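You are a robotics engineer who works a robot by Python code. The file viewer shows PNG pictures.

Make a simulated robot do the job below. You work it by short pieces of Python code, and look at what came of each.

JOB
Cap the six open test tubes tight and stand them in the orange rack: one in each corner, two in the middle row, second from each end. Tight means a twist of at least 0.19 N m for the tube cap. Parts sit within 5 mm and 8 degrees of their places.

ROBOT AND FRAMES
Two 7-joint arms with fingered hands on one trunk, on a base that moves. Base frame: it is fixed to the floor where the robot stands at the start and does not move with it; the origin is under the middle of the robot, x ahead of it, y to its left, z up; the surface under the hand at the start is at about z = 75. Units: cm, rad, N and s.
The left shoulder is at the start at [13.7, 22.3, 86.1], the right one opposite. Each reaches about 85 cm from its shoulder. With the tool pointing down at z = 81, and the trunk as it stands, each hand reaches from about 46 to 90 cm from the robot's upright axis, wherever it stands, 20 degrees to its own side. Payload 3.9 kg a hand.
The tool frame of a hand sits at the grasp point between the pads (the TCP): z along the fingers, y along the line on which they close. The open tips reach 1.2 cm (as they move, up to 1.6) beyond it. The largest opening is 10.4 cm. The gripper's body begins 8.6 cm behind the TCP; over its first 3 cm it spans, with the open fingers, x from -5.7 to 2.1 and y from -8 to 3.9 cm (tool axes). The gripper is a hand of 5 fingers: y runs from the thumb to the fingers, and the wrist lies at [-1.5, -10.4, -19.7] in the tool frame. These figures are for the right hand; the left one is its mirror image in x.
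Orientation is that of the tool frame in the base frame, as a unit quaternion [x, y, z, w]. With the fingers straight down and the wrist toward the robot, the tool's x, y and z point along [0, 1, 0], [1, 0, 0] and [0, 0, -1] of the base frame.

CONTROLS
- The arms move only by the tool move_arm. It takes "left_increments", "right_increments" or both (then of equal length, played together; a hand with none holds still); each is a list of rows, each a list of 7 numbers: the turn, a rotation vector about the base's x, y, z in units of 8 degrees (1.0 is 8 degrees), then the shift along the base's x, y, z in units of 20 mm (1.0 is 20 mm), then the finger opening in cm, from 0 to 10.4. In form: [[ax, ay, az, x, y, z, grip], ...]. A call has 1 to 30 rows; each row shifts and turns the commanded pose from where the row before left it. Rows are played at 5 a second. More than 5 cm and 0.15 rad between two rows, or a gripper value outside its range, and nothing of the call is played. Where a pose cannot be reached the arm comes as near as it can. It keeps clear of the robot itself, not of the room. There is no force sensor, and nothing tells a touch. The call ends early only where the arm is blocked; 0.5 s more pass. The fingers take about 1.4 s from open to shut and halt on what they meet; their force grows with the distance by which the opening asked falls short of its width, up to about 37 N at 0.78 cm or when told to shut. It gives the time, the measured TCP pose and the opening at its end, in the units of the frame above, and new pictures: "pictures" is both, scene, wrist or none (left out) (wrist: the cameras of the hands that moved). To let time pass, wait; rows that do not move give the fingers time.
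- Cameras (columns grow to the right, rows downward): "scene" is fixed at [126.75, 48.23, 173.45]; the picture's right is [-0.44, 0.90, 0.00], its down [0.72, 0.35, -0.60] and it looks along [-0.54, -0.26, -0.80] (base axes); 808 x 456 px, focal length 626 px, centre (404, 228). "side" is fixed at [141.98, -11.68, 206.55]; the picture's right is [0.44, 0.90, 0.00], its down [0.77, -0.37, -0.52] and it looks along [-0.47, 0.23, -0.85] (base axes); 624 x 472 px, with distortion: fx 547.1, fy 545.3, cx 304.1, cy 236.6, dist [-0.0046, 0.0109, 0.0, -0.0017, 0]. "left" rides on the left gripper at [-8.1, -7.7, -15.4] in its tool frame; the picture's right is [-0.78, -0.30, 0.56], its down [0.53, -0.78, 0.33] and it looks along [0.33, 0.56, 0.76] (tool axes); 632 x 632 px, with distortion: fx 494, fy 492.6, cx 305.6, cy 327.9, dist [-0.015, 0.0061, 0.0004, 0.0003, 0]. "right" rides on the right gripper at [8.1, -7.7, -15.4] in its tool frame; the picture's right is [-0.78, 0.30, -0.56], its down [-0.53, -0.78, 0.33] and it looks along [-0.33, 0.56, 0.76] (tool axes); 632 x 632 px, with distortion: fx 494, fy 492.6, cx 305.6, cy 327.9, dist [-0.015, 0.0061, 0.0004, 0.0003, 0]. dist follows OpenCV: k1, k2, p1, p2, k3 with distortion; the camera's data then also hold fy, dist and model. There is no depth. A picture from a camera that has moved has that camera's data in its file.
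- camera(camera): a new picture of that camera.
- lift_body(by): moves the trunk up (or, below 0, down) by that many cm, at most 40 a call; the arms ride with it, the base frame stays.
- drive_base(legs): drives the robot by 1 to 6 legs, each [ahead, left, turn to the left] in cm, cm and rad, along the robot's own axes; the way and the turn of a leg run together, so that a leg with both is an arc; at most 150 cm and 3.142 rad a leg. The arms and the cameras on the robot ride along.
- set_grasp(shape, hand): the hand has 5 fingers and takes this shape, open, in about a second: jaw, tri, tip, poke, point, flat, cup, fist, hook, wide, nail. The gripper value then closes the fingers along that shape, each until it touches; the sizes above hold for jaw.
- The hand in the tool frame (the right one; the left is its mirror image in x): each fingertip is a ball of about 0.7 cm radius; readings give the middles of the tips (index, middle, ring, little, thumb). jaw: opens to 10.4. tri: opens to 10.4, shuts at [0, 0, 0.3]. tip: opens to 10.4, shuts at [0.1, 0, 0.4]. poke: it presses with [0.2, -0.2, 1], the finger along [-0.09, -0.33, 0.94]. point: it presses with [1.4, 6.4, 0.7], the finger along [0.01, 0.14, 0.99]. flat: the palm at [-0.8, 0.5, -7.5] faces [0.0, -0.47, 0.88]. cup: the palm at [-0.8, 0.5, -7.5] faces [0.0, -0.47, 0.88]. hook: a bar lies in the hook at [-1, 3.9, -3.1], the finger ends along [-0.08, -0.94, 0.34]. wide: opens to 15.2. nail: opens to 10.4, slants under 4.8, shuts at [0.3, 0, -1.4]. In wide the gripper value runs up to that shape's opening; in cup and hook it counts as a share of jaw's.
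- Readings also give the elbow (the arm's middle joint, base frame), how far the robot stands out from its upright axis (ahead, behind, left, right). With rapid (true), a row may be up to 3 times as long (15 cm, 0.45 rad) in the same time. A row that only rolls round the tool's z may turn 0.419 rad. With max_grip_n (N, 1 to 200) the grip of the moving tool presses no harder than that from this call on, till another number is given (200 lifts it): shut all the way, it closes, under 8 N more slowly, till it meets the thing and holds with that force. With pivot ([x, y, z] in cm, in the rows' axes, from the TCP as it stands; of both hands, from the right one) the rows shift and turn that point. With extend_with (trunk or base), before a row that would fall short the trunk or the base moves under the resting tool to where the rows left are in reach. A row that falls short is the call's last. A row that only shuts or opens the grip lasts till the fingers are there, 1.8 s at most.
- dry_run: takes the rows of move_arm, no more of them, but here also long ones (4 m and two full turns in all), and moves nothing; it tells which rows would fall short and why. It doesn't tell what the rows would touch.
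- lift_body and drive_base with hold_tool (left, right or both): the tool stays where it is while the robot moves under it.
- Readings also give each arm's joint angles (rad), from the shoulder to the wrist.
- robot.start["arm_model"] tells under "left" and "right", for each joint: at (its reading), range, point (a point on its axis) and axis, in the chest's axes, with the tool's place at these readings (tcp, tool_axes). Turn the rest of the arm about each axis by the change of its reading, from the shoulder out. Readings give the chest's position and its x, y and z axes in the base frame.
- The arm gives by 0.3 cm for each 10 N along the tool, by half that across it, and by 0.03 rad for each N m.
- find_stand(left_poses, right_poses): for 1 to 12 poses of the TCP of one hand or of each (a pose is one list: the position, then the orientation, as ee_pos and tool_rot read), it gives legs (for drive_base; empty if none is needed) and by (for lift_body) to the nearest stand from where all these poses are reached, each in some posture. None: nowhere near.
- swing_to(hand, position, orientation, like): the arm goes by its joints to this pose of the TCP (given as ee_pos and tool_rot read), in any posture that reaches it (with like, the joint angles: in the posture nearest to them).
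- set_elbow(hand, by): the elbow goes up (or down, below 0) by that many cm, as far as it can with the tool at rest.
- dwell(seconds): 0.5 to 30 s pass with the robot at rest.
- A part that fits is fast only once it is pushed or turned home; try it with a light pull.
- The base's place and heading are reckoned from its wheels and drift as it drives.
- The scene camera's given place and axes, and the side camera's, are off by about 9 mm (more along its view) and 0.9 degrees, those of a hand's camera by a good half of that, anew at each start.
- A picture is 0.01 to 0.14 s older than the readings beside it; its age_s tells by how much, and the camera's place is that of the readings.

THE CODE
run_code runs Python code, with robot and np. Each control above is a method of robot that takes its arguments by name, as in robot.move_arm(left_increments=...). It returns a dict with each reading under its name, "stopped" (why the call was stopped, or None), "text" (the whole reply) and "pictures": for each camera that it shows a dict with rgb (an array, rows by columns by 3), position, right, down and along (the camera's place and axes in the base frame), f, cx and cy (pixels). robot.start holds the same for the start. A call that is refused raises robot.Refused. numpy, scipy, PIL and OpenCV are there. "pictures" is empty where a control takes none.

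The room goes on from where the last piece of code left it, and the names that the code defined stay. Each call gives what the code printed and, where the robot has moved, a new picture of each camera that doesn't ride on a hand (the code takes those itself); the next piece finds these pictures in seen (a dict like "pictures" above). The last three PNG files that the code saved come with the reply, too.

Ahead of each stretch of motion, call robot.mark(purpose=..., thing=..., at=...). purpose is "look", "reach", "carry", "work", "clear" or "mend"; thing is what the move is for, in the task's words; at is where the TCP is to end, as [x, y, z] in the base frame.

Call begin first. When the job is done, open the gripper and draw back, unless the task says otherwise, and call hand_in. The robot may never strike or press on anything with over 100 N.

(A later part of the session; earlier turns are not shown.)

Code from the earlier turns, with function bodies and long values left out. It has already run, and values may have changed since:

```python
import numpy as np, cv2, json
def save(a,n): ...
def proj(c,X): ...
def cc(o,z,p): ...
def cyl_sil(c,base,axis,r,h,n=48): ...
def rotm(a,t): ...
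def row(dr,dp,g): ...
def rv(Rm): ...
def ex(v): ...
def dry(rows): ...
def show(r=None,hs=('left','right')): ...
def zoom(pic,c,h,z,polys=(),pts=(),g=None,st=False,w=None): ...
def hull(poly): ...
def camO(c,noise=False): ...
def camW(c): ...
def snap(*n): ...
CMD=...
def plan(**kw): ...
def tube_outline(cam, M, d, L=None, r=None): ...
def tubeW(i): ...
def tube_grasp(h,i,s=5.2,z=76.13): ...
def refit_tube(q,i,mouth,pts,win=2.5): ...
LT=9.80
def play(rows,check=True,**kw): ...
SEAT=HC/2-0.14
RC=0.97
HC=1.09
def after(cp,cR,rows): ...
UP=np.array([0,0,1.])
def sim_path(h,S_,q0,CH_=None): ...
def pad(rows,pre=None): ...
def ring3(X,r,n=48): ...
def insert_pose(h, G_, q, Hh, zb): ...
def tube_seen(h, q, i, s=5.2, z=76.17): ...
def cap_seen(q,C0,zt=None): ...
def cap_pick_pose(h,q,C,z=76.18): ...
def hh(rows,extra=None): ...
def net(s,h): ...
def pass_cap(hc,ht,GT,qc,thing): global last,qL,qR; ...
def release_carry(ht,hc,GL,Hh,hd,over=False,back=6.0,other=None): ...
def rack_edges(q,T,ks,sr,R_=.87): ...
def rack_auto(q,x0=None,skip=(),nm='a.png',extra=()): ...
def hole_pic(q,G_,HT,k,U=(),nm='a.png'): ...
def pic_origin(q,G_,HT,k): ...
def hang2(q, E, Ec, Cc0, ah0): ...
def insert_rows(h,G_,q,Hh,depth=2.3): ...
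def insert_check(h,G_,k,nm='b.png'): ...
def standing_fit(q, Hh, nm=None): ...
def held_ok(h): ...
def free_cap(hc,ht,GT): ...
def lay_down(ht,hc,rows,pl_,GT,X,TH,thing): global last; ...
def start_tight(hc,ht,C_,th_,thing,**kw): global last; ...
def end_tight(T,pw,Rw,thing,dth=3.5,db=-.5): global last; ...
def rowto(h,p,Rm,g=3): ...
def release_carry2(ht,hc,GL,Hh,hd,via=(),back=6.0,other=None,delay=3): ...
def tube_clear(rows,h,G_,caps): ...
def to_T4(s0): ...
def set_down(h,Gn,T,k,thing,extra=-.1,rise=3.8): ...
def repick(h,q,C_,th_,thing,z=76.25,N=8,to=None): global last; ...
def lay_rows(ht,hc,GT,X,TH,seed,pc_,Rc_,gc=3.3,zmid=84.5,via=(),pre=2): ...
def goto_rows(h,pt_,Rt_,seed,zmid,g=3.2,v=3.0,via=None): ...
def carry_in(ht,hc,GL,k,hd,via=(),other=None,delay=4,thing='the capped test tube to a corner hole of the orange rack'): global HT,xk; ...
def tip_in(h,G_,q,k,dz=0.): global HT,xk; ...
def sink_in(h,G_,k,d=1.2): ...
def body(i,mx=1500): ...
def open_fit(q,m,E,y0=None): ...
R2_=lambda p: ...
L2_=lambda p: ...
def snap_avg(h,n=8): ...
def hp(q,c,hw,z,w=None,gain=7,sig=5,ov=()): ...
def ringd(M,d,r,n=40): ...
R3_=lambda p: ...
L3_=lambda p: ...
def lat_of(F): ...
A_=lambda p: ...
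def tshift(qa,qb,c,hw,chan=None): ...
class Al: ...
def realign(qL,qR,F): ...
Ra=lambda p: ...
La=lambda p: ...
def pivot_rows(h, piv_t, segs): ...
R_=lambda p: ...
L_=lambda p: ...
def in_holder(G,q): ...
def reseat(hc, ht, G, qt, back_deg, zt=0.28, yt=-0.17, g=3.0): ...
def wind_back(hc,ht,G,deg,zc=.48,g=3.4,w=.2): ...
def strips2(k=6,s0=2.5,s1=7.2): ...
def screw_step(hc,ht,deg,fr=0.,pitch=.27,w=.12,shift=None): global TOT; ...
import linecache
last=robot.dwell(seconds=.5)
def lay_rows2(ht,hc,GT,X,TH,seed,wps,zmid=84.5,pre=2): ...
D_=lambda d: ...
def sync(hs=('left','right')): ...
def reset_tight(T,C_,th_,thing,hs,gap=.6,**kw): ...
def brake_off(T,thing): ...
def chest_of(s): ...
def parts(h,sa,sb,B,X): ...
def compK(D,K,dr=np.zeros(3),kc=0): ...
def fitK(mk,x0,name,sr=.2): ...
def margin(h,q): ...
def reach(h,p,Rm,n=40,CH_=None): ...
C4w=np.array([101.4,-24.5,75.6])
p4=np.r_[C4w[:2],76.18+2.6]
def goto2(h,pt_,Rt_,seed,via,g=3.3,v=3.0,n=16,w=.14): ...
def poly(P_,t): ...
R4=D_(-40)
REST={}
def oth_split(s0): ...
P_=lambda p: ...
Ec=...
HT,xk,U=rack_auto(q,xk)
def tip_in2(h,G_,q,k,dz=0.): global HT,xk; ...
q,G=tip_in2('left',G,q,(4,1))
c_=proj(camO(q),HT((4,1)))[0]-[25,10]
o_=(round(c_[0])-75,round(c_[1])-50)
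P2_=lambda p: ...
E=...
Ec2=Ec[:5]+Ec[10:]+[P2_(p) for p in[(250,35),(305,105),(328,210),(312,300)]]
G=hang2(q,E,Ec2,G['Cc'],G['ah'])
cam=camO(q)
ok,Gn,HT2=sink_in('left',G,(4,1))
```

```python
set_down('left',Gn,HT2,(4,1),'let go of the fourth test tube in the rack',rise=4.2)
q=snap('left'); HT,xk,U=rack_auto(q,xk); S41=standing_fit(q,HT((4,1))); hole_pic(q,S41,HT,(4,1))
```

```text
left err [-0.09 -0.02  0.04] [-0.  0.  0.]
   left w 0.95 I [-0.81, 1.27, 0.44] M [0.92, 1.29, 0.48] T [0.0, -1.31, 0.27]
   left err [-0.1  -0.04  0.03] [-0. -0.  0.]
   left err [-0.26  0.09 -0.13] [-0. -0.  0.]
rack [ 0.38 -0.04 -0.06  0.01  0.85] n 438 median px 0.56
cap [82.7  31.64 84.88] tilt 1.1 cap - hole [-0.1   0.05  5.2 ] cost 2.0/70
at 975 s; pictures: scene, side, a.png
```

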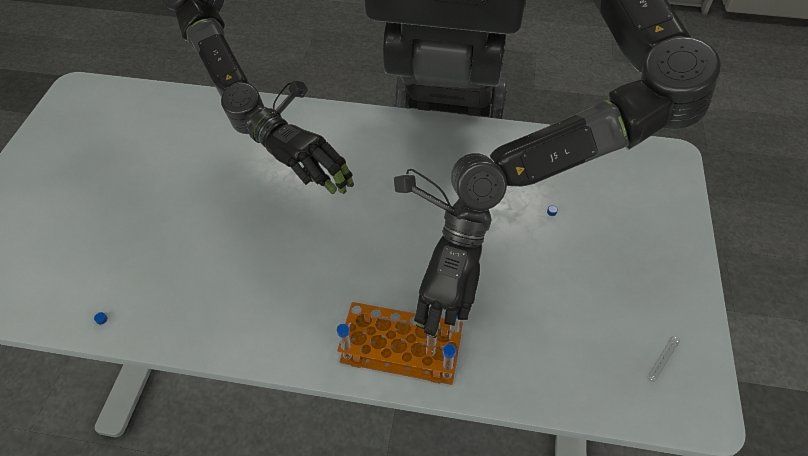

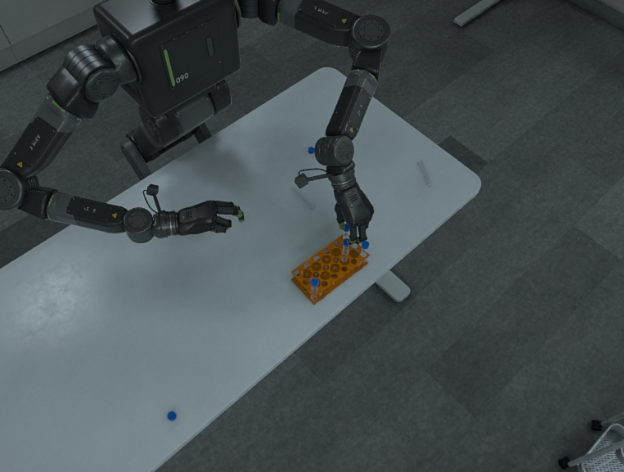

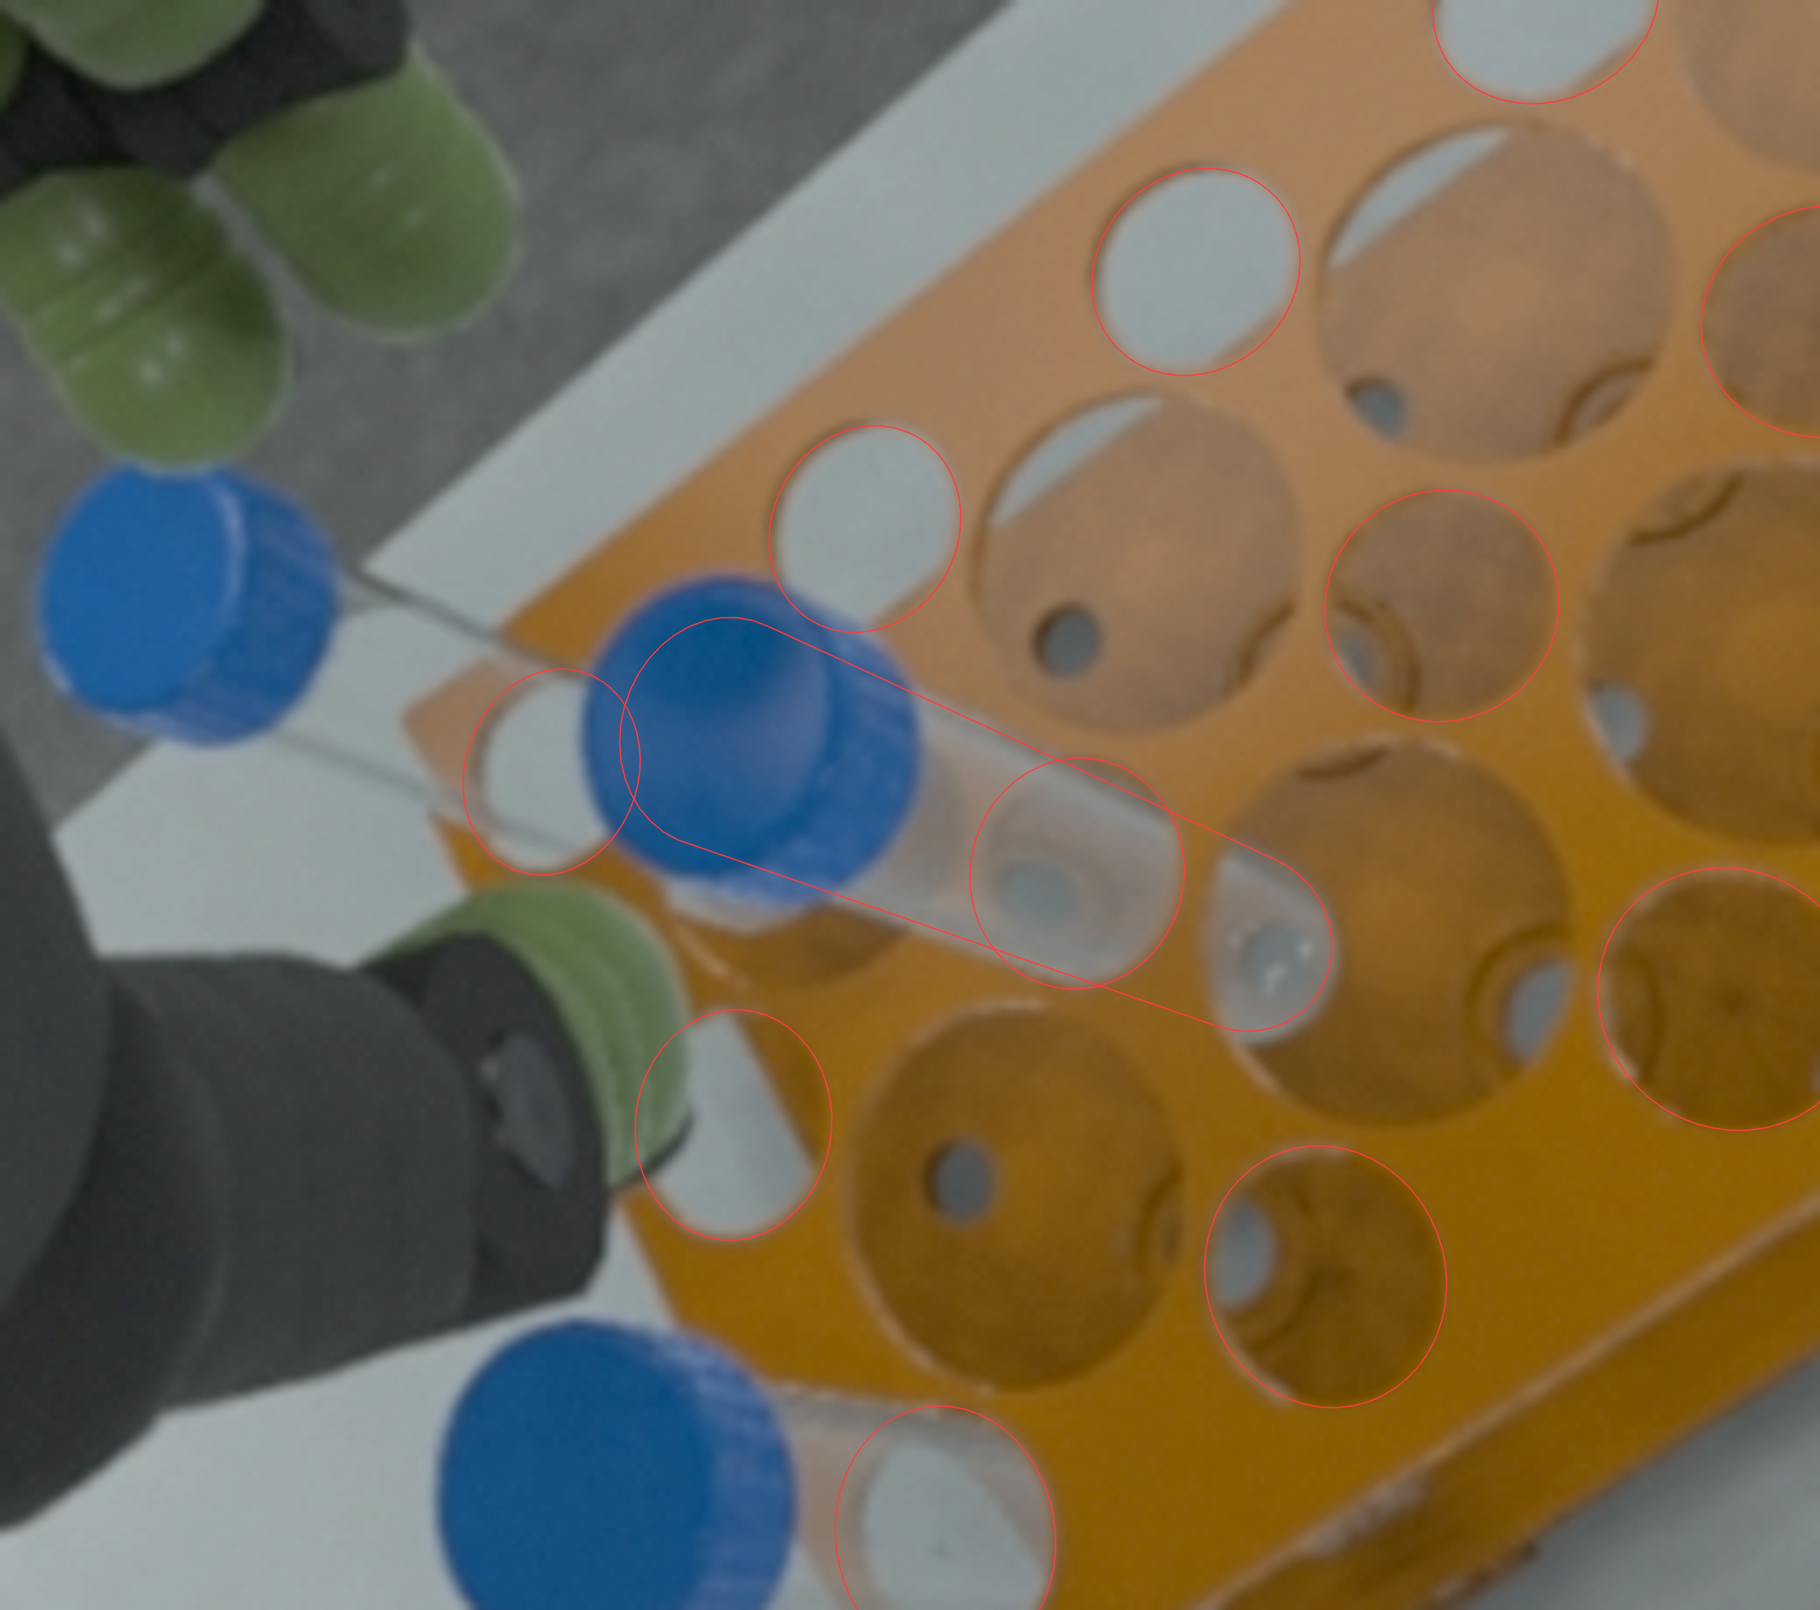

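```python
idx=[i for i in range(470,600) if any(k in ''.join(linecache.getlines(f'code{i}')) for k in('refit_tube(','cap_seen(','open_fit(','pair4(','pivot_rows('))]; print(idx)
for i in idx[:9]: print('---',i); print(body(i,1300))
```

```text
[481, 482, 484, 500, 501, 504, 505, 510, 512, 513, 514, 516, 518]
--- 481
o_=(100,325)
E=refit_tube(qR,0,cc(o_,5,(368,214)),[cc(o_,5,p) for p in[(600,243),(800,362),(1000,480),(500,402),(700,516),(850,600)]],win=1.5)
pg,Rg,X=tube_seen('right',qR,0); pg[2]=76.2; print(pg,X,qR['tool'][0],CMD['right'][0])
save(zoom(qR,(250,415),90,5,tube_outline(camW(qR),*tubeW(0)),E[:,:2] if len(E) else [],w=150,g=.7),'a.png')
C5=w2o(np.r_[V('C5')[:2],75.6]); print(C5)
pl,Rl=CMD['left']
for hd in (45,57):
    Rc=Rdown(RB[2]+np.radians(hd)); pc=np.r_[C5[:2],76.2]-Rc@[0,.1,0]
    r2,S2=plan(left=[(np.array([82,38,90.]),ex(rv(Rc@Rl.T)*.3)@Rl,3.3),(pc+[1,-3,8],Rc,3.3),(pc+[0,0,2.6],Rc,3.3)])
    print(hd,len(r2['left']),dry(r2),np.round(sim_path('left',S2['left'],last['left_joint angles'])[-1],2))
    for hs in (57,65,72):
        Rs=Rdown(RB[2]+np.radians(hs)); tp=Wp+UP*5.6
        r3,S3=plan(start={'left':(pc+[0,0,2.6],Rc)},left=[(tp+[0,10,2],Rs,0),(tp,Rs,0)])
        t=robot.dry_run(left_increments=coarse(r2['left'],6)+coarse(r3['left'],5)+[row(-UP*np.radians(20),Z,0)]*19)['text']
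        print('  ',hs,len(coarse(r2['left'],6)+coarse(r3['left'],5)),t[:330].replace('\n',' | '))
--- 482
Rc=Rdown(RB[2]+np.radians(50)); pc=np.r_[C5[:2],76.2]-Rc@[0,.1,0]
r2,S2=plan(left=[(np.array([82,38,90.]),ex(rv(Rc@Rl.T)*.3)@Rl,3.3),(pc+[1,-3,8],Rc,3.3),(pc+[0,0,2.6],Rc,3.3)])
pg[:2]+=Rg[:2,1]*.05
r1,S1=plan(v=1.0,right=[(pg,Rg,3.2)])
rows=pad({**r1,**r2},{'right':len(r2['left'])-len(r1['right'])})
robot.mark(purpose='reach',thing='fourth test tube (right hand) and its cap (left hand)',at=[float(v) for v in pg])
play(rows,free=False); show()
play({'right':[row(Z,Z,0)]},free=False,max_grip_n=9); last=robot.dwell(seconds=.6); st('right')
qa,qL=snap('right','left'); oa=held_fit(qa,z0=.4); print(oa['z'],oa['sl'])
Cs=cap_seen(qL,C5)
save(np.hstack([oa['im'],zoom(qL,proj(camO(qL),Cs)[0],80,4,[hull(cyl_sil(camO(qL),Cs-UP*HC/2,UP,RC,HC))],g=.7)]),'a.png')
--- 484
R_=lambda p:cc((140,315),5,p)
<def open_fit>
oT=open_fit(qR,R_((268,217)),[R_(p) for p in[(520,240),(620,298),(400,408),(600,520),(700,578)]]); print(oT['Mt'],oT['dt'])
Rh_=Rhold('right',RB[2]+np.radians(36)); Rh_=align(Rh_@oT['dt'],UP*1.)@Rh_
p,Rm=CMD['right']; q0=np.array(last['right_joint angles']); q1,ok=ik('right',Wp,Rh_,CH,[-.07,.48,-.7,1.82,-.07,.1,1.92],it=100); print(np.round(q1,2),ok)
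W=jwps('right',q0,q1,[p,np.r_[p[:2]+[-3,.3],82.5],np.array([69.5,9,86.5]),Wp],0,n=12)
r1,S1=plan(v=2.6,w=.12,right=[w[:3] for w in W[:-1]]+[(Wp,Rh_,0)])
pl,Rl=CMD['left']; Rs=Rdown(RB[2]+np.radians(57)); tp=Wp+Rh_@oT['Mt']+UP*(1.5+HC/2+.65)
r2,S2=plan(v=3.2,left=[(pl+UP*3,Rl,0),(np.r_[pl[:2]*.6+tp[:2]*.4,92.5],Rs,0),(tp+[-.2,3,.6],Rs,0),(tp,Rs,0)])
r2['left']=[row(Z,[0,0,.4],0)]+r2['left']; r2['left'][1][5]-=.2
rows=pad({**r1,**r2},{'left':max(0,len(r1['right'])+2-len(r2['left']))}); print(len(r1['right']),len(r2['left']),dry(rows),hh(rows,('right',oT['Mt'],-oT['dt'])),lowest('right',S1['right'][2:]))
print(np.round([(p_+R_2@(oT['Mt']-oT['dt']*9.8)) for p_,R_2 in traj('right',rows)][::2],1).tolist())
print(np.round(sim_path('left',S2['left'],last['left_joint angles'])[-1],2),np.round(sim_path('right',S1['right'],q0)[-1],2))
--- 500
s_=''.join(linecache.getlines('pair3src'))
s_=s_.replace('def pair3(','def pair4(').replace('rs=.02)','rs=.02,Kc=None,ks=(1.1,.8),kp=(.01,.005))').replace("        return np.concatenate(r)","        r.append((x[19:21]-ks)/np.array(kp))\n        if Kc is not None: r.append(ring_res(c2,M-d*x[19],d,x[20],np.array(Kc))/.5)\n        return np.concatenate(r)")
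s_=s_.replace('np.zeros(8),r0]','np.zeros(8),r0,ks]').replace('.3,.3,.02])','.3,.3,.02,.05,.02])').replace('np.zeros((3,19))','np.zeros((3,21))').replace("+[hull(sil(cam,C,a))]","+[hull(sil(cam,C,a)),proj(cam,ringd(M-d*s.x[19],d,s.x[20]))]")
exec(s_); linecache.cache['pair4src']=(len(s_),None,s_.splitlines(True),'pair4src')
A_=lambda p:cc((295,390),14,p); R_=lambda p:cc((60,275),7,p)
Et0=[R_(p) for p in[(1250,613),(1400,700),(1520,772),(1100,832),(1250,925),(1420,1035)]]
Bt0=[R_(p) for p in[(757,268),(545,572),(360,462),(738,303),(632,478),(590,530),(450,520),(400,488),(720,232),(500,550)]]
Rr0=[A_(p) for p in[(590,232),(670,248),(735,310),(762,400),(760,500),(735,580),(690,640),(630,685),(560,700)]]
K0=[A_(p) for p in[(972,480),(966,550),(945,635),(915,690),(870,740),(810,775)]]
Ec0=[A_(p) for p in[(934,382),(1084,452),(1244,522),(877,818),(967,848),(1400,985),(1600,1045),(1730,1078)]]
Fa=pair4(qR0,qL0,R_((930,584)),Et0,Ec0,Rc_=
--- 501
qL4,qR4=PICS[732],PICS[733]; print(qL4['name'],qR4['name'])
K4=[L3_(p) for p in[(722,570),(690,650),(650,700),(600,738),(570,750),(600,228),(660,268)]]
Fb=pair4(qR4,qL4,mt,Et,Ec,M0=F['M'],d0=F['d'],dprior=.02,Cc0=F['Cc'],cprior=.06,Bt=Bt,aprior=.05,Mp=(.1,.1,.1),r0=.73,rs=.01,Kc=K4,ks=(1.09,.81),nm='a.png')
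K5=[L3_(p) for p in[(710,510),(700,570),(680,620),(645,670),(615,695),(585,218),(640,255)]]
Bt5=[R3_(p) for p in[(335,750),(715,985),(400,830),(550,912),(925,780),(850,878),(790,950),(395,590),(358,660)]]
Fc=pair4(qR,qL,mt+np.array([12,18])/14,[e_+np.array([6,10])/14 for e_ in Et],[e_+np.array([-13,-15])/14 for e_ in Ec],M0=F['M'],d0=F['d'],dprior=.02,Cc0=F['Cc'],cprior=.1,Bt=Bt5,aprior=.08,Mp=(.15,.1,.1),r0=.73,rs=.01,Kc=K5,ks=(1.09,.81),nm='b.png')
--- 504
mt=R3_((879,650)); Et6=[e_+np.array([3,-12])/14 for e_ in Et]
Bt=[R3_(p) for p in[(230,790),(620,1020),(1012,405),(930,325),(975,362),(330,875),(480,965),(780,850),(700,945),(995,480),(280,685)]]
Kc=[L3_(p) for p in[(808,490),(790,555),(755,630),(710,685),(660,718),(620,728),(680,218),(730,255)]]
Ec=[L3_(p) for p in[(934,372),(1054,420),(1154,462),(767,782),(1247,925),(1497,1005),(1677,1055)]]
F=pair4(qR,qL,mt,Et6,Ec,M0=F['M'],d0=F['d'],dprior=.04,Cc0=F['Cc'],cprior=.1,Bt=Bt,aprior=.08,Mp=(.15,.15,.15),r0=.73,rs=.01,Kc=Kc,ks=(1.09,.81))
--- 505
<def tshift>
<class Al: pass
>
AL=Al(); AL.qL,AL.qR,AL.mt,AL.Et,AL.Ec,AL.Bt,AL.Kc=qL,qR,mt,Et6,Ec,Bt,Kc
<def realign>
play({'left':[row(Z,np.array([.1,-.01,0]),0),row(Z,np.array([.09,-.01,-.02]),0)]},free=False)
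qL=snap_avg('left',8); qR=snap_avg('right',8); F=realign(qL,qR,F); save(hp(qL,(360,425),40,14,w=65,gain=5),'b.png')
--- 510
Ra=lambda p:cc((125,317),12,p); La=lambda p:cc((285,390),12,p); ex_=np.array([.3,-.7])
qa_,qb_=PICS[299],PICS[298]; M0=qa_['tool'][0]+qa_['tool'][1]@[5.2,-.15,.5]
Fa=pair4(qa_,qb_,Ra((835,516)),[Ra(p) for p in[(800,772),(950,842)]],[La(p)+ex_ for p in[(850,348),(960,395),(1080,450)]]+[La(p)-ex_ for p in[(650,655),(760,695),(850,722)]],M0=M0,d0=UP*1.,dprior=.05,Cc0=(0,.06,.65),cprior=.12,Bt=[Ra(p) for p in[(230,515),(570,715),(740,515),(640,640),(330,590),(450,660),(305,365),(262,435)]],Mp=(.3,.2,.3),r0=.73,rs=.01,Kc=[La(p) for p in[(795,390),(797,460),(775,530),(745,580),(710,618)]],ks=(1.09,.81),nm='a.png')
qa_,qb_=PICS[301],PICS[300]
Fb=pair4(qa_,qb_,Ra((862,501)),None,[La(p)+ex_ for p in[(720,310),(830,358),(930,398)]]+[La(p)-ex_ for p in[(620,655),(700,683)]],M0=Fa['M'],d0=Fa['d'],dprior=.03,Cc0=Fa['Cc'],cprior=.12,Bt=[Ra(p) for p in[(525,645),(860,835),(1035,650),(950,760),(640,735),(750,795),(590,480),(555,560)]],Mp=(.3,.2,.3),r0=.73,rs=.01,Kc=[La(p) for p in[(640,420),(615,490),(580,540)]],ks=(1.09,.81),nm='b.png')
--- 512
mt7=AL.mt+np.array([3.76,-1.8]); Et7=[e+np.array([3.76,-1.8])*.6 for e in AL.Et]
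Bt7=[R3_(p) for p in[(760,118),(1108,340),(850,165),(1000,262),(1085,470),(1035,575),(700,146),(660,190),(720,963),(660,935)]]
Kc7=[L3_(p) for p in[(540,205),(600,222),(660,262),(705,315),(730,380),(735,460),(722,530)]]
Ec7=[L3_(p) for p in[(765,352),(885,410),(1005,468),(1565,766),(1725,860),(755,853),(845,901),(1295,1072),(1400,1116)]]
F7=pair4(qR,qL,mt7,Et7,Ec7,M0=F['M'],d0=F['d'],dprior=.04,Cc0=F['Cc'],cprior=.1,Bt=Bt7,aprior=.08,Mp=(.15,.15,.15),r0=.73,rs=.01,Kc=Kc7,ks=(1.09,.81))
save(np.hstack([hp(qR,(200,355),38,12,w=40,gain=4),hp(q0R,(200,355),38,12,w=40,gain=4)]),'b.png')
at 975 s; pictures: none, as the robot has not moved
```

```python
for i in (483,513,514,515,516,517,518,519): print('---',i); print(body(i,1100))
sync()
p2,R2=tube_grasp('left',2); R2g=rotm(UP,np.radians(-7))@R2; pl,Rl=CMD['left']
r2,S2=plan(left=[(np.array([76,30,90.]),ex(rv(R2g@Rl.T)*.25)@Rl,3.2),(p2+[4,0,8],ex(rv(R2g@Rl.T)*.8)@Rl,3.2),(p2+UP*2.4,R2g,3.2)])
# the rest of the right hand's way, corrected to end over the cap
rr=[list(r_) for r_ in REST['right']]; pe,Re=after(*CMD['right'],rr); print(pe-p4,np.degrees(rv(R4@Re.T)))
rows=pad({'right':rr,**r2},{'left':len(rr)-len(r2['left'])-8}); print(len(rr),len(r2['left']),dry(rows),hh(rows)); print(np.round(sim_path('left',S2['left'],last['left_joint angles'])[-1],2))
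```

```text
--- 483
pc,Rc=cap_pick_pose('left',qL,Cs); r2,S=plan(v=1.0,left=[(pc,Rc,3.3)])
robot.mark(purpose='reach',thing='fourth cap; the right hand lifts the fourth test tube',at=[float(v) for v in pc])
play(pad({**r2,'right':[row(Z,[0,0,z_],0) for z_ in(.3,.6,.8,.8)]}),free=False); st('right'); print(held_ok('right'))
play({'left':[row(Z,Z,0)]},free=False,max_grip_n=15); last=robot.dwell(seconds=.5); st('left'); st('right')
qR,qL=snap('right','left'); freeze('T0'); freeze('C5')
save(np.hstack([zoom(qR,(250,395),80,5,w=110,g=.7),zoom(qL,(315,405),80,5,g=.7)]),'a.png')
--- 513
uu=np.array([.88,-.48,0]); uu/=np.linalg.norm(uu)
<def pivot_rows>
RIM=np.array([.05,.08,.68+HC/2]); tv=np.cross(UP,uu)*np.radians(11)
rows=pivot_rows('left',RIM,[(Z,UP*.3),(tv*.1,UP*.35),(tv*.3,UP*.15+uu*.06),(tv*.35,UP*.05+uu*.06),(tv*.25,uu*.05),(Z,-UP*.1)])
print(dry(rows),hh(rows))
robot.mark(purpose='mend',thing='fourth cap: lift it off the rim and tip it to hook it over the neck',at=[float(v) for v in CMD['left'][0]+UP*.75])
play(rows,free=False)
qL=snap_avg('left',8); qR=snap_avg('right',8); st('left'); st('right'); print(last['left_joint angles'])
save(zoom(qR,(195,355),42,14,g=.7,w=65),'a.png'); save(hp(qL,(360,425),40,14,w=65,gain=5),'b.png')
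--- 514
mt8=R3_((883,616)); Et8=[R3_(p) for p in[(1250,505),(1480,637),(950,972),(1150,1087),(1280,1162)]]
Bt8=[R3_(p) for p in[(985,305),(680,-3),(770,85),(880,195),(930,395),(860,480),(800,545),(620,35),(570,75),(405,795),(470,822)]]
Kc8=[L3_(p) for p in[(640,155),(710,178),(775,238),(820,310),(830,400),(822,510),(790,595),(735,670),(670,705)]]
Ec8=[L3_(p) for p in[(850,255),(1000,280),(1200,315),(800,712),(1000,735),(1200,755),(1600,805),(1800,830)]]
F8=pair4(qR,qL,mt8,Et8,Ec8,M0=F['M'],d0=F['d'],dprior=.04,Cc0=F['Cc'],cprior=.1,Bt=Bt8,aprior=.06,Mp=(.15,.15,.15),r0=.73,rs=.01,Kc=Kc8,ks=(1.09,.81))
vv=np.cross(UP,uu); l_,g_=lat_of(F8); print('u',l_@uu,'v',l_@vv,'gap',g_,'rel tilt u,v',(F8['a']-F8['d'])@uu,(F8['a']-F8['d'])@vv)
--- 515
dl=uu*.28+vv*.17; q0R=qR
robot.mark(purpose='carry',thing='fourth cap: hook its low side over the neck',at=[float(v) for v in CMD['left'][0]+dl-UP*.58])
play({'left':[row(Z,dl*.6-UP*.08,0),row(Z,dl*.4-UP*.1,0),row(Z,-UP*.14,0),row(Z,-UP*.14,0),row(Z,-UP*.12,0)]},free=False)
qL=snap_avg('left',8); qR=snap_avg('right',8); print(cam_motion(q0R,qR)); st('left'); st('right')
save(zoom(qR,(195,355),42,14,g=.7,w=65),'a.png'); save(hp(qL,(360,425),40,14,w=65,gain=5),'b.png')
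--- 516
Bt9=[R3_(p) for p in[(1213,300),(912,-3),(1005,85),(1110,190),(1165,385),(1110,460),(1065,520),(855,30),(815,60),(700,808),(620,745)]]
Kc9=[L3_(p) for p in[(580,325),(635,385),(670,470),(682,570),(675,670),(645,745),(600,803)]]
Ec9=[L3_(p) for p in[(700,378),(850,398),(1050,425),(650,838),(850,852),(1100,872),(1550,893),(1800,912)]]
F9=pair4(qR,qL,R3_((898,656)),[e+np.array([8,22])/14 for e in Et8],Ec9,M0=F8['M'],d0=F8['d'],dprior=.04,Cc0=F8['Cc'],cprior=.05,Bt=Bt9,aprior=.06,Mp=(.15,.15,.15),r0=.73,rs=.01,Kc=Kc9,ks=(1.09,.81))
l_,g_=lat_of(F9); print('u',l_@uu,'v',l_@vv,'gap',g_,'rel tilt u,v',(F9['a']-F9['d'])@uu,(F9['a']-F9['d'])@vv,'mouth moved',F9['Mt']-F8['Mt'])
--- 517
dl=-uu*.52-vv*.15
play({'left':[row(Z,dl*f-UP*z_,0) for f,z_ in((.2,0),(.22,.01),(.22,.03),(.2,.06),(.16,.08))]},free=False)
qL=snap_avg('left',8); qR=snap_avg('right',8); print(cam_motion(q0R,qR)); st('left'); st('right')
save(zoom(qR,(195,355),42,14,g=.7,w=65),'a.png'); save(hp(qL,(360,425),40,14,w=65,gain=5),'b.png')
--- 518
lv=rv(align(-CMD['left'][1][:,2],np.array([0.,.015,1]))); print(np.degrees(lv))
rows=pivot_rows('left',RIM,[(lv*f,-UP*z_+uu*u_) for f,z_,u_ in((.1,.06,0),(.22,.06,0),(.25,.06,0),(.23,.06,.03),(.2,.06,.07))])
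play(rows,free=False)
qL=snap_avg('left',8); qR=snap_avg('right',8); print(cam_motion(q0R,qR)); st('left'); st('right')
save(zoom(qR,(195,355),42,14,g=.7,w=65),'a.png'); save(hp(qL,(360,425),40,14,w=65,gain=5),'b.png')
--- 519
F=dict(F8); F['Cc']=np.array([.05,.08,.66]); F['d']=np.array([0,.015,1.]); F['d']/=np.linalg.norm(F['d'])
robot.mark(purpose='carry',thing='fourth cap down onto the thread',at=[float(v) for v in CMD['left'][0]-UP*.3])
play({'left':[row(Z,-F['d']*.15+uu*.02,0),row(Z,-F['d']*.15+uu*.02,0)]},free=False)
qL=snap_avg('left',4); qR=snap_avg('right',4); print(cam_motion(q0R,qR)); st('left'); st('right')
for dc,dt_ in((300,0),(320,0),(345,0),(305,40)):
    r_=screw2('left','right',F,dc,dt_,.25); print(dc,dt_,dry(r_)[:200],hh(r_).min())
save(zoom(qR,(215,370),60,9,g=.7,w=95),'a.png')
left bookkeeping off by [-0.08  0.04 -0.03]
right bookkeeping off by [0.06 0.   0.03]
[0.05 0.01 0.02] [-0.04 -0.04 -0.02]
37 14 every row is in reach [15.3 15.7 16.1 16.7 17.3 17.9 18.7 19.6 20.4 21.1 21.9 22.8 23.7 24.8 25.9 27.2 27.9 28.2 28.8 29.7 31.  32.4 33.6 34.9 36.5 38.2 40.  41.5 42.  42.4 42.7
 42.9 43.1 43.1 43.1 43.  42.9 42.8]
[ 1.1   0.34 -1.76  1.79  0.94 -1.98  2.97  0.  ]
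at 975 s; pictures: scene, side
```

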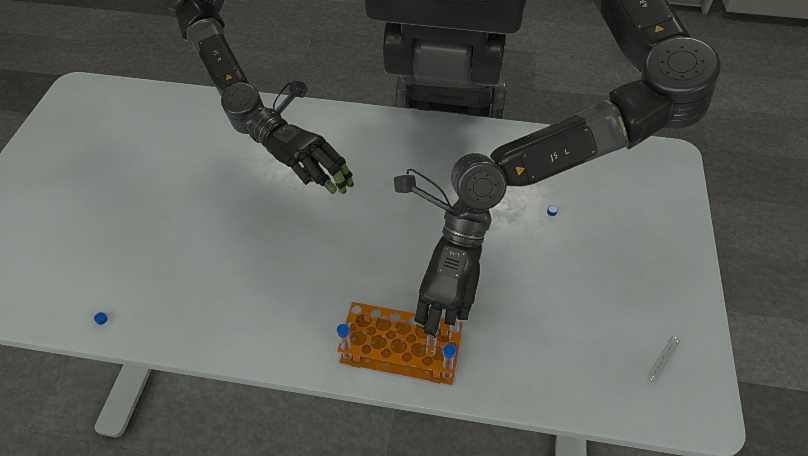

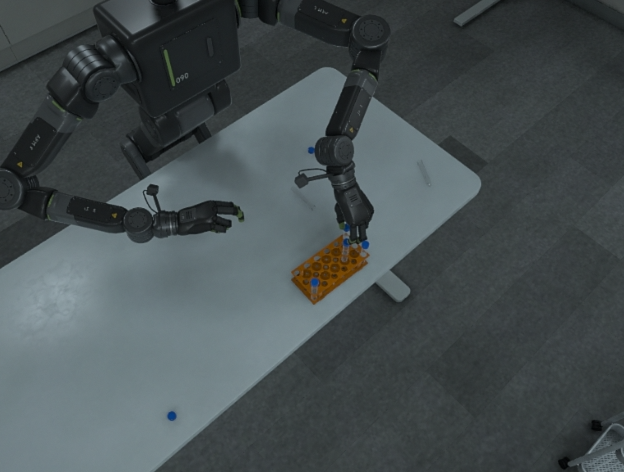

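```python
R2g=rotm(UP,np.radians(-8))@R2
r2,S2=plan(v=1.8,w=.09,left=[(np.array([76,30,90.]),ex(rv(R2g@Rl.T)*.25)@Rl,3.2),(p2+[4,0,8],ex(rv(R2g@Rl.T)*.8)@Rl,3.2),(p2+UP*2.4,R2g,3.2)])
rows=pad({'right':rr,**r2},{'left':4}); print(len(r2['left']),hh(rows).min())
robot.mark(purpose='reach',thing='fifth test tube (left hand) and its cap (right hand)',at=[float(v) for v in p2])
play(rows); show(); qL=snap_avg('left',4); qR=snap_avg('right',2)
M,d=tubeW(2); c_=proj(camW(qL),M-d*4)[0]; print(c_)
save(zoom(qL,c_,100,5,tube_outline(camW(qL),M,d)[:1],w=170,g=.7),'a.png')
Cs=cap_seen(qR,C4w); save(zoom(qR,proj(camO(qR),Cs)[0],80,4,[hull(cyl_sil(camO(qR),Cs-UP*HC/2,UP,RC,HC))],g=.7),'b.png')
```

```text
21 15.3
   right err [-0.14 -0.06 -0.16] [0. 0. 0.]
   left err [-0.03 -0.04  0.  ] [-0. -0.  0.]
   right err [0.01 0.25 0.01] [ 0. -0. -0.]
   left err [-0.07 -0.02 -0.05] [ 0. -0.  0.]
t 984.0 stopped None chest [27.3, 9.64, 121.29]
left [58.7  30.48 78.48] x [-0.99 -0.12 -0.  ] z [ 0.  0. -1.] hd 97.0 w 3.15 
   q [1.068, 0.335, -1.749, 1.806, 0.904, -2.011, 2.991] elb [49.23, 48.5, 105.3] 
   tips [[-0.84, 2.27, 0.44], [0.84, 2.35, 0.5], [2.49, -0.66, -5.52], [3.59, -0.8, -6.18], [0.02, -2.41, 0.25]]
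right [101.42 -24.26  78.76] x [0.43 0.9  0.  ] z [ 0.  0. -1.] hd -25.3 w 3.32 
   q [0.93, 0.733, -0.946, 0.768, -2.503, 0.853, -2.258] elb [62.29, -25.26, 106.89] 
   tips [[0.96, 2.29, 0.46], [-0.84, 2.27, 0.41], [-2.53, -0.76, -5.49], [-3.63, -0.76, -6.21], [-0.07, -2.34, 0.26]]
[360.   407.63]
cap [101.37 -24.63  75.59  -0.04] cost 0.8/65
at 984 s; pictures: scene, side, a.png, b.png
```

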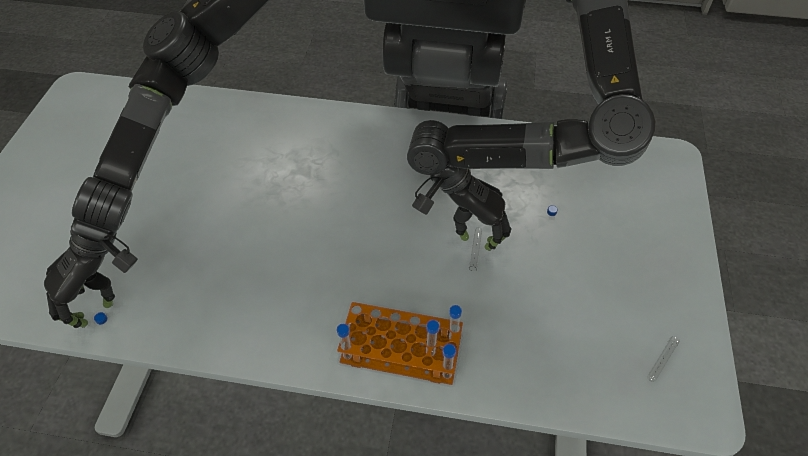

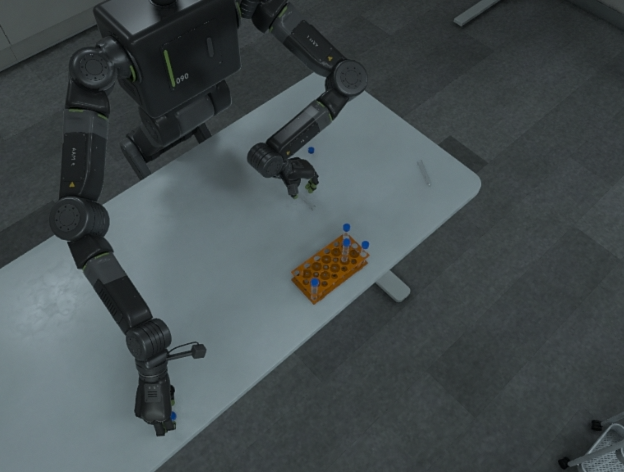

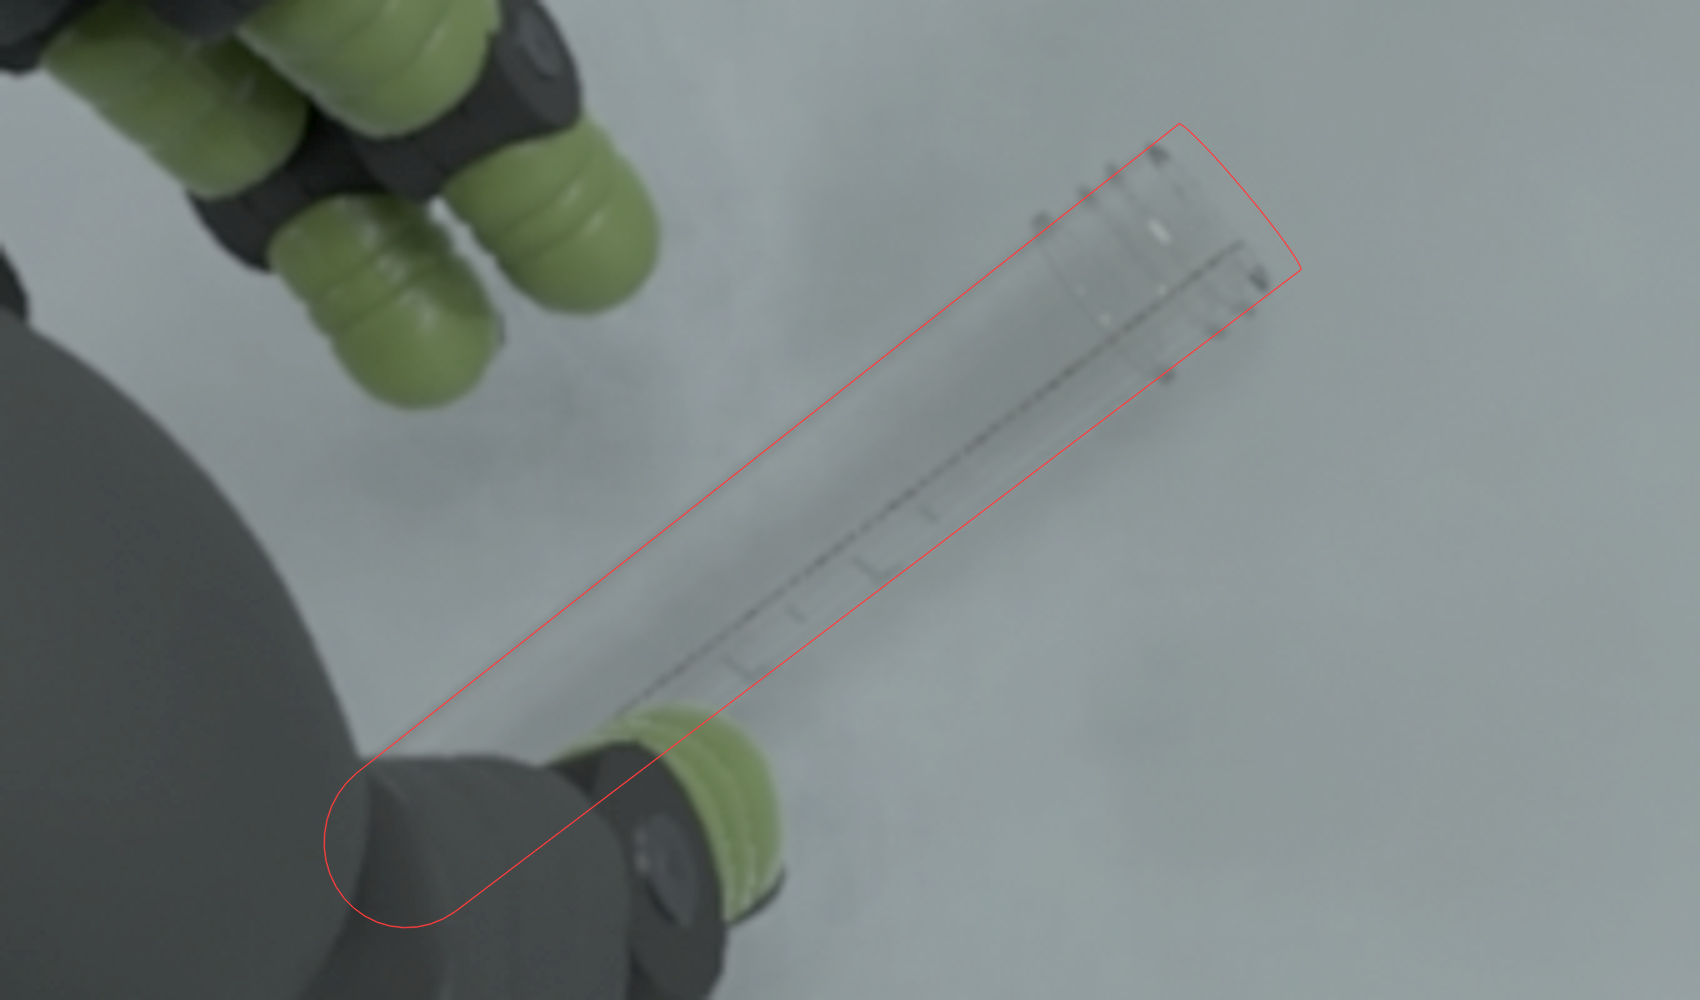

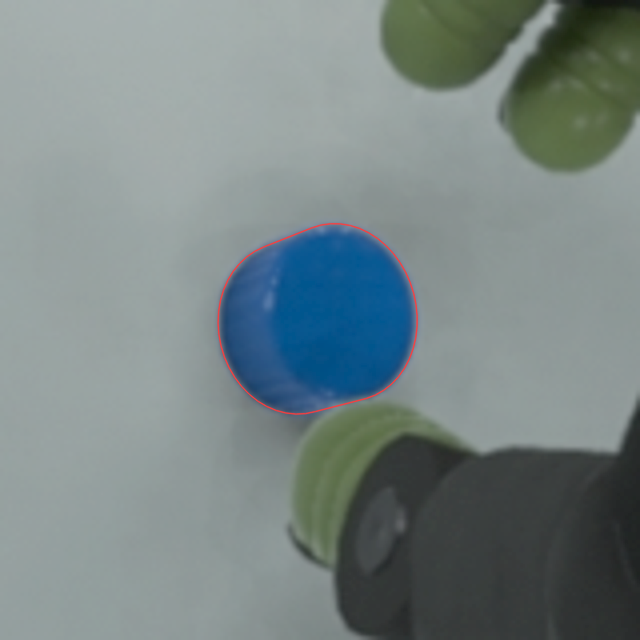

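```python
o_=(190,308)
E=refit_tube(qL,2,cc(o_,5,(1212,213)),[cc(o_,5,p) for p in[(1000,264),(800,423),(600,583),(450,703),(1120,411),(950,539),(760,683)]],win=1.5)
pg,Rg,X=tube_seen('left',qL,2); pg[2]=76.14; print(pg,X,qL['tool'][0],CMD['left'][0],np.degrees(rv(Rg@CMD['left'][1].T)))
sync(); pg,Rg,X=tube_seen('left',qL,2); pg[2]=76.14; print(pg,qL['tool'][0]-CMD['left'][0],qR['tool'][0]-CMD['right'][0])
save(zoom(qL,(360,408),100,5,tube_outline(camW(qL),*tubeW(2))[:1],E[:,:2] if len(E) else [],w=170,g=.7),'a.png')
for dh in(0,1,2,3):
    Rt=rotm(UP,np.radians(dh))@CMD['left'][1]; r1,S1=plan(v=1.0,left=[(pg,Rt,3.2)]); print(dh,dry(r1)[:150])
```

```text
T2 [58.86 30.38  0.26] +- [0.11 0.12 0.01]
[58.58 30.39 76.14] [58.54 30.45 75.86] [58.71 30.55 78.52] [58.75 30.49 78.52] [-0.04  0.09  8.07]
left bookkeeping off by [ 0.   -0.    0.01]
right bookkeeping off by [ 0.03 -0.07 -0.01]
[58.58 30.39 76.14] [-0.04  0.06 -0.01] [0.04 0.17 0.07]
0 every row is in reach
1 every row is in reach
2 every row is in reach
3 every row is in reach
at 984 s; pictures: scene, side, a.png
```

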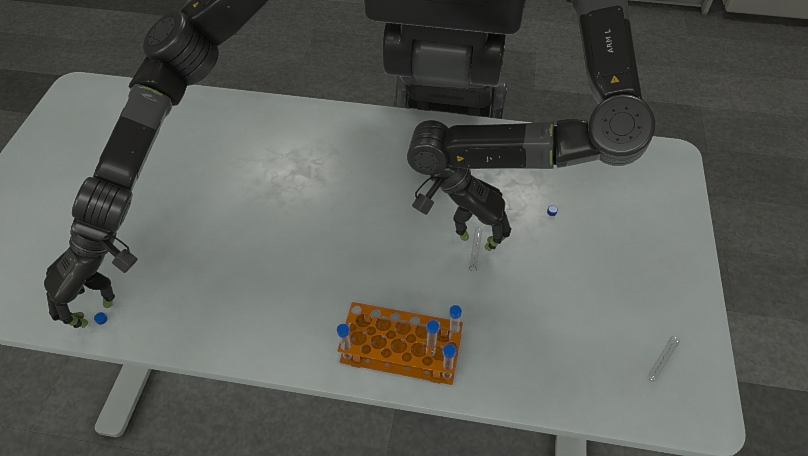

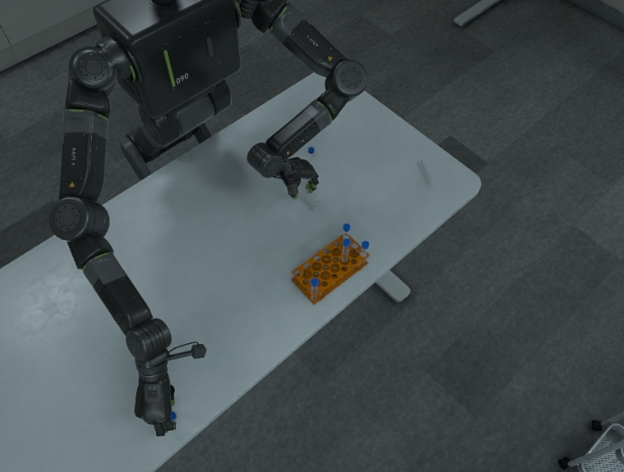

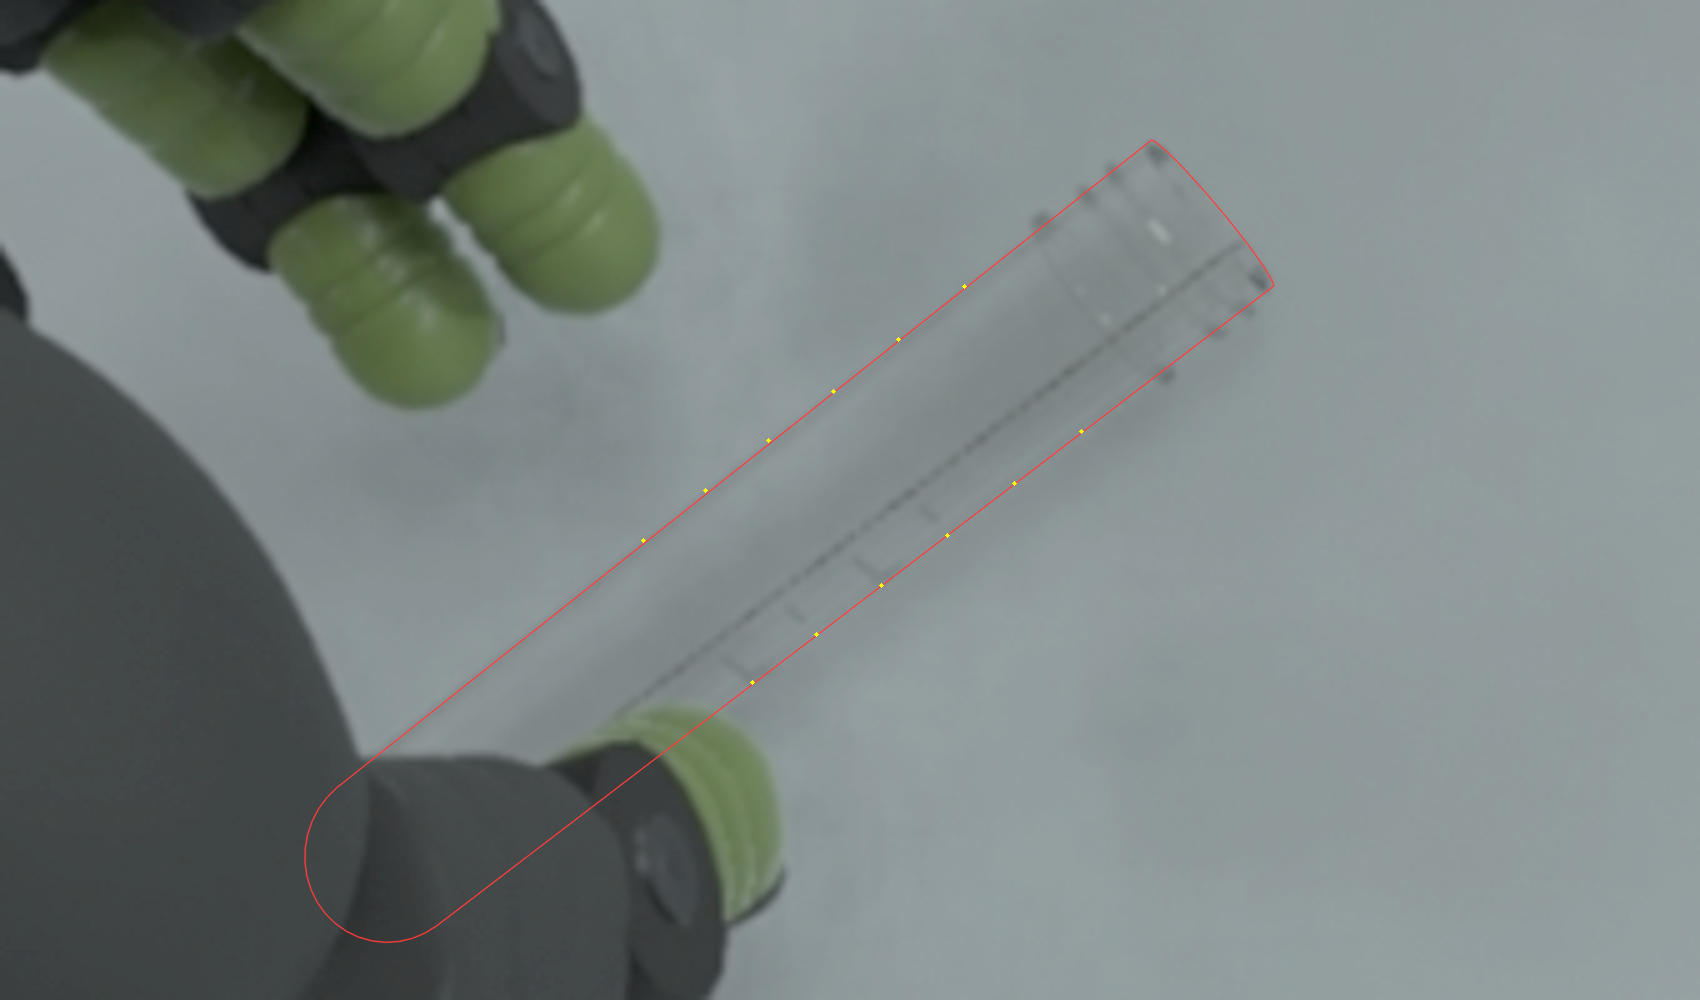

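```python
Rt=rotm(UP,np.radians(1))@CMD['left'][1]; pg[:2]+=Rt[:2,1]*.05
r1,S1=plan(v=1.0,left=[(pg,Rt,3.2)]); pc,Rc=cap_pick_pose('right',qR,Cs); r2,S2=plan(v=1.0,right=[(pc,Rc,3.3)]); print(pc)
robot.mark(purpose='reach',thing='fifth test tube (left hand) and its cap (right hand)',at=[float(v) for v in pg])
play(pad({**r1,**r2}),free=False); show(); qL,qR=snap('left','right')
print('tube in the left hand',qL['tool'][1].T@(X-qL['tool'][0])); Cs2=cap_seen(qR,Cs); print('cap in the right hand',qR['tool'][1].T@(Cs2-qR['tool'][0]))
save(np.hstack([zoom(qL,(360,400),80,5,w=110,g=.7),zoom(qR,(295,410),80,5,g=.7)]),'a.png')
```

```text
[101.25 -24.75  76.14]
   left err [0.12 0.11 0.18] [-0. -0. -0.]
   right err [ 0.17  0.12 -0.01] [ 0. -0. -0.]
t 985.1 stopped None chest [27.14, 9.63, 121.39]
left [58.69 30.55 76.32] x [-0.99 -0.13 -0.  ] z [ 0. -0. -1.] hd 97.7 w 3.15 
   q [1.031, 0.321, -1.766, 1.747, 0.869, -1.97, 2.985] elb [48.54, 47.42, 104.22] 
   tips [[-0.84, 2.27, 0.44], [0.89, 2.25, 0.39], [2.49, -0.66, -5.52], [3.59, -0.8, -6.18], [0.02, -2.41, 0.25]]
right [101.42 -24.63  76.13] x [0.43 0.9  0.01] z [ 0.  0. -1.] hd -25.3 w 3.33 
   q [0.916, 0.688, -0.956, 0.665, -2.499, 0.773, -2.274] elb [62.35, -23.96, 105.62] 
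   tips [[0.96, 2.29, 0.46], [-0.84, 2.27, 0.41], [-2.53, -0.76, -5.49], [-3.63, -0.76, -6.21], [0.09, -2.51, 0.26]]
tube in the left hand [ 0.09 -0.1   0.48]
cap [101.47 -24.62  75.59  -0.07] cost 2.2/82
cap in the right hand [0.04 0.04 0.6 ]
at 985 s; pictures: scene, side, a.png
```

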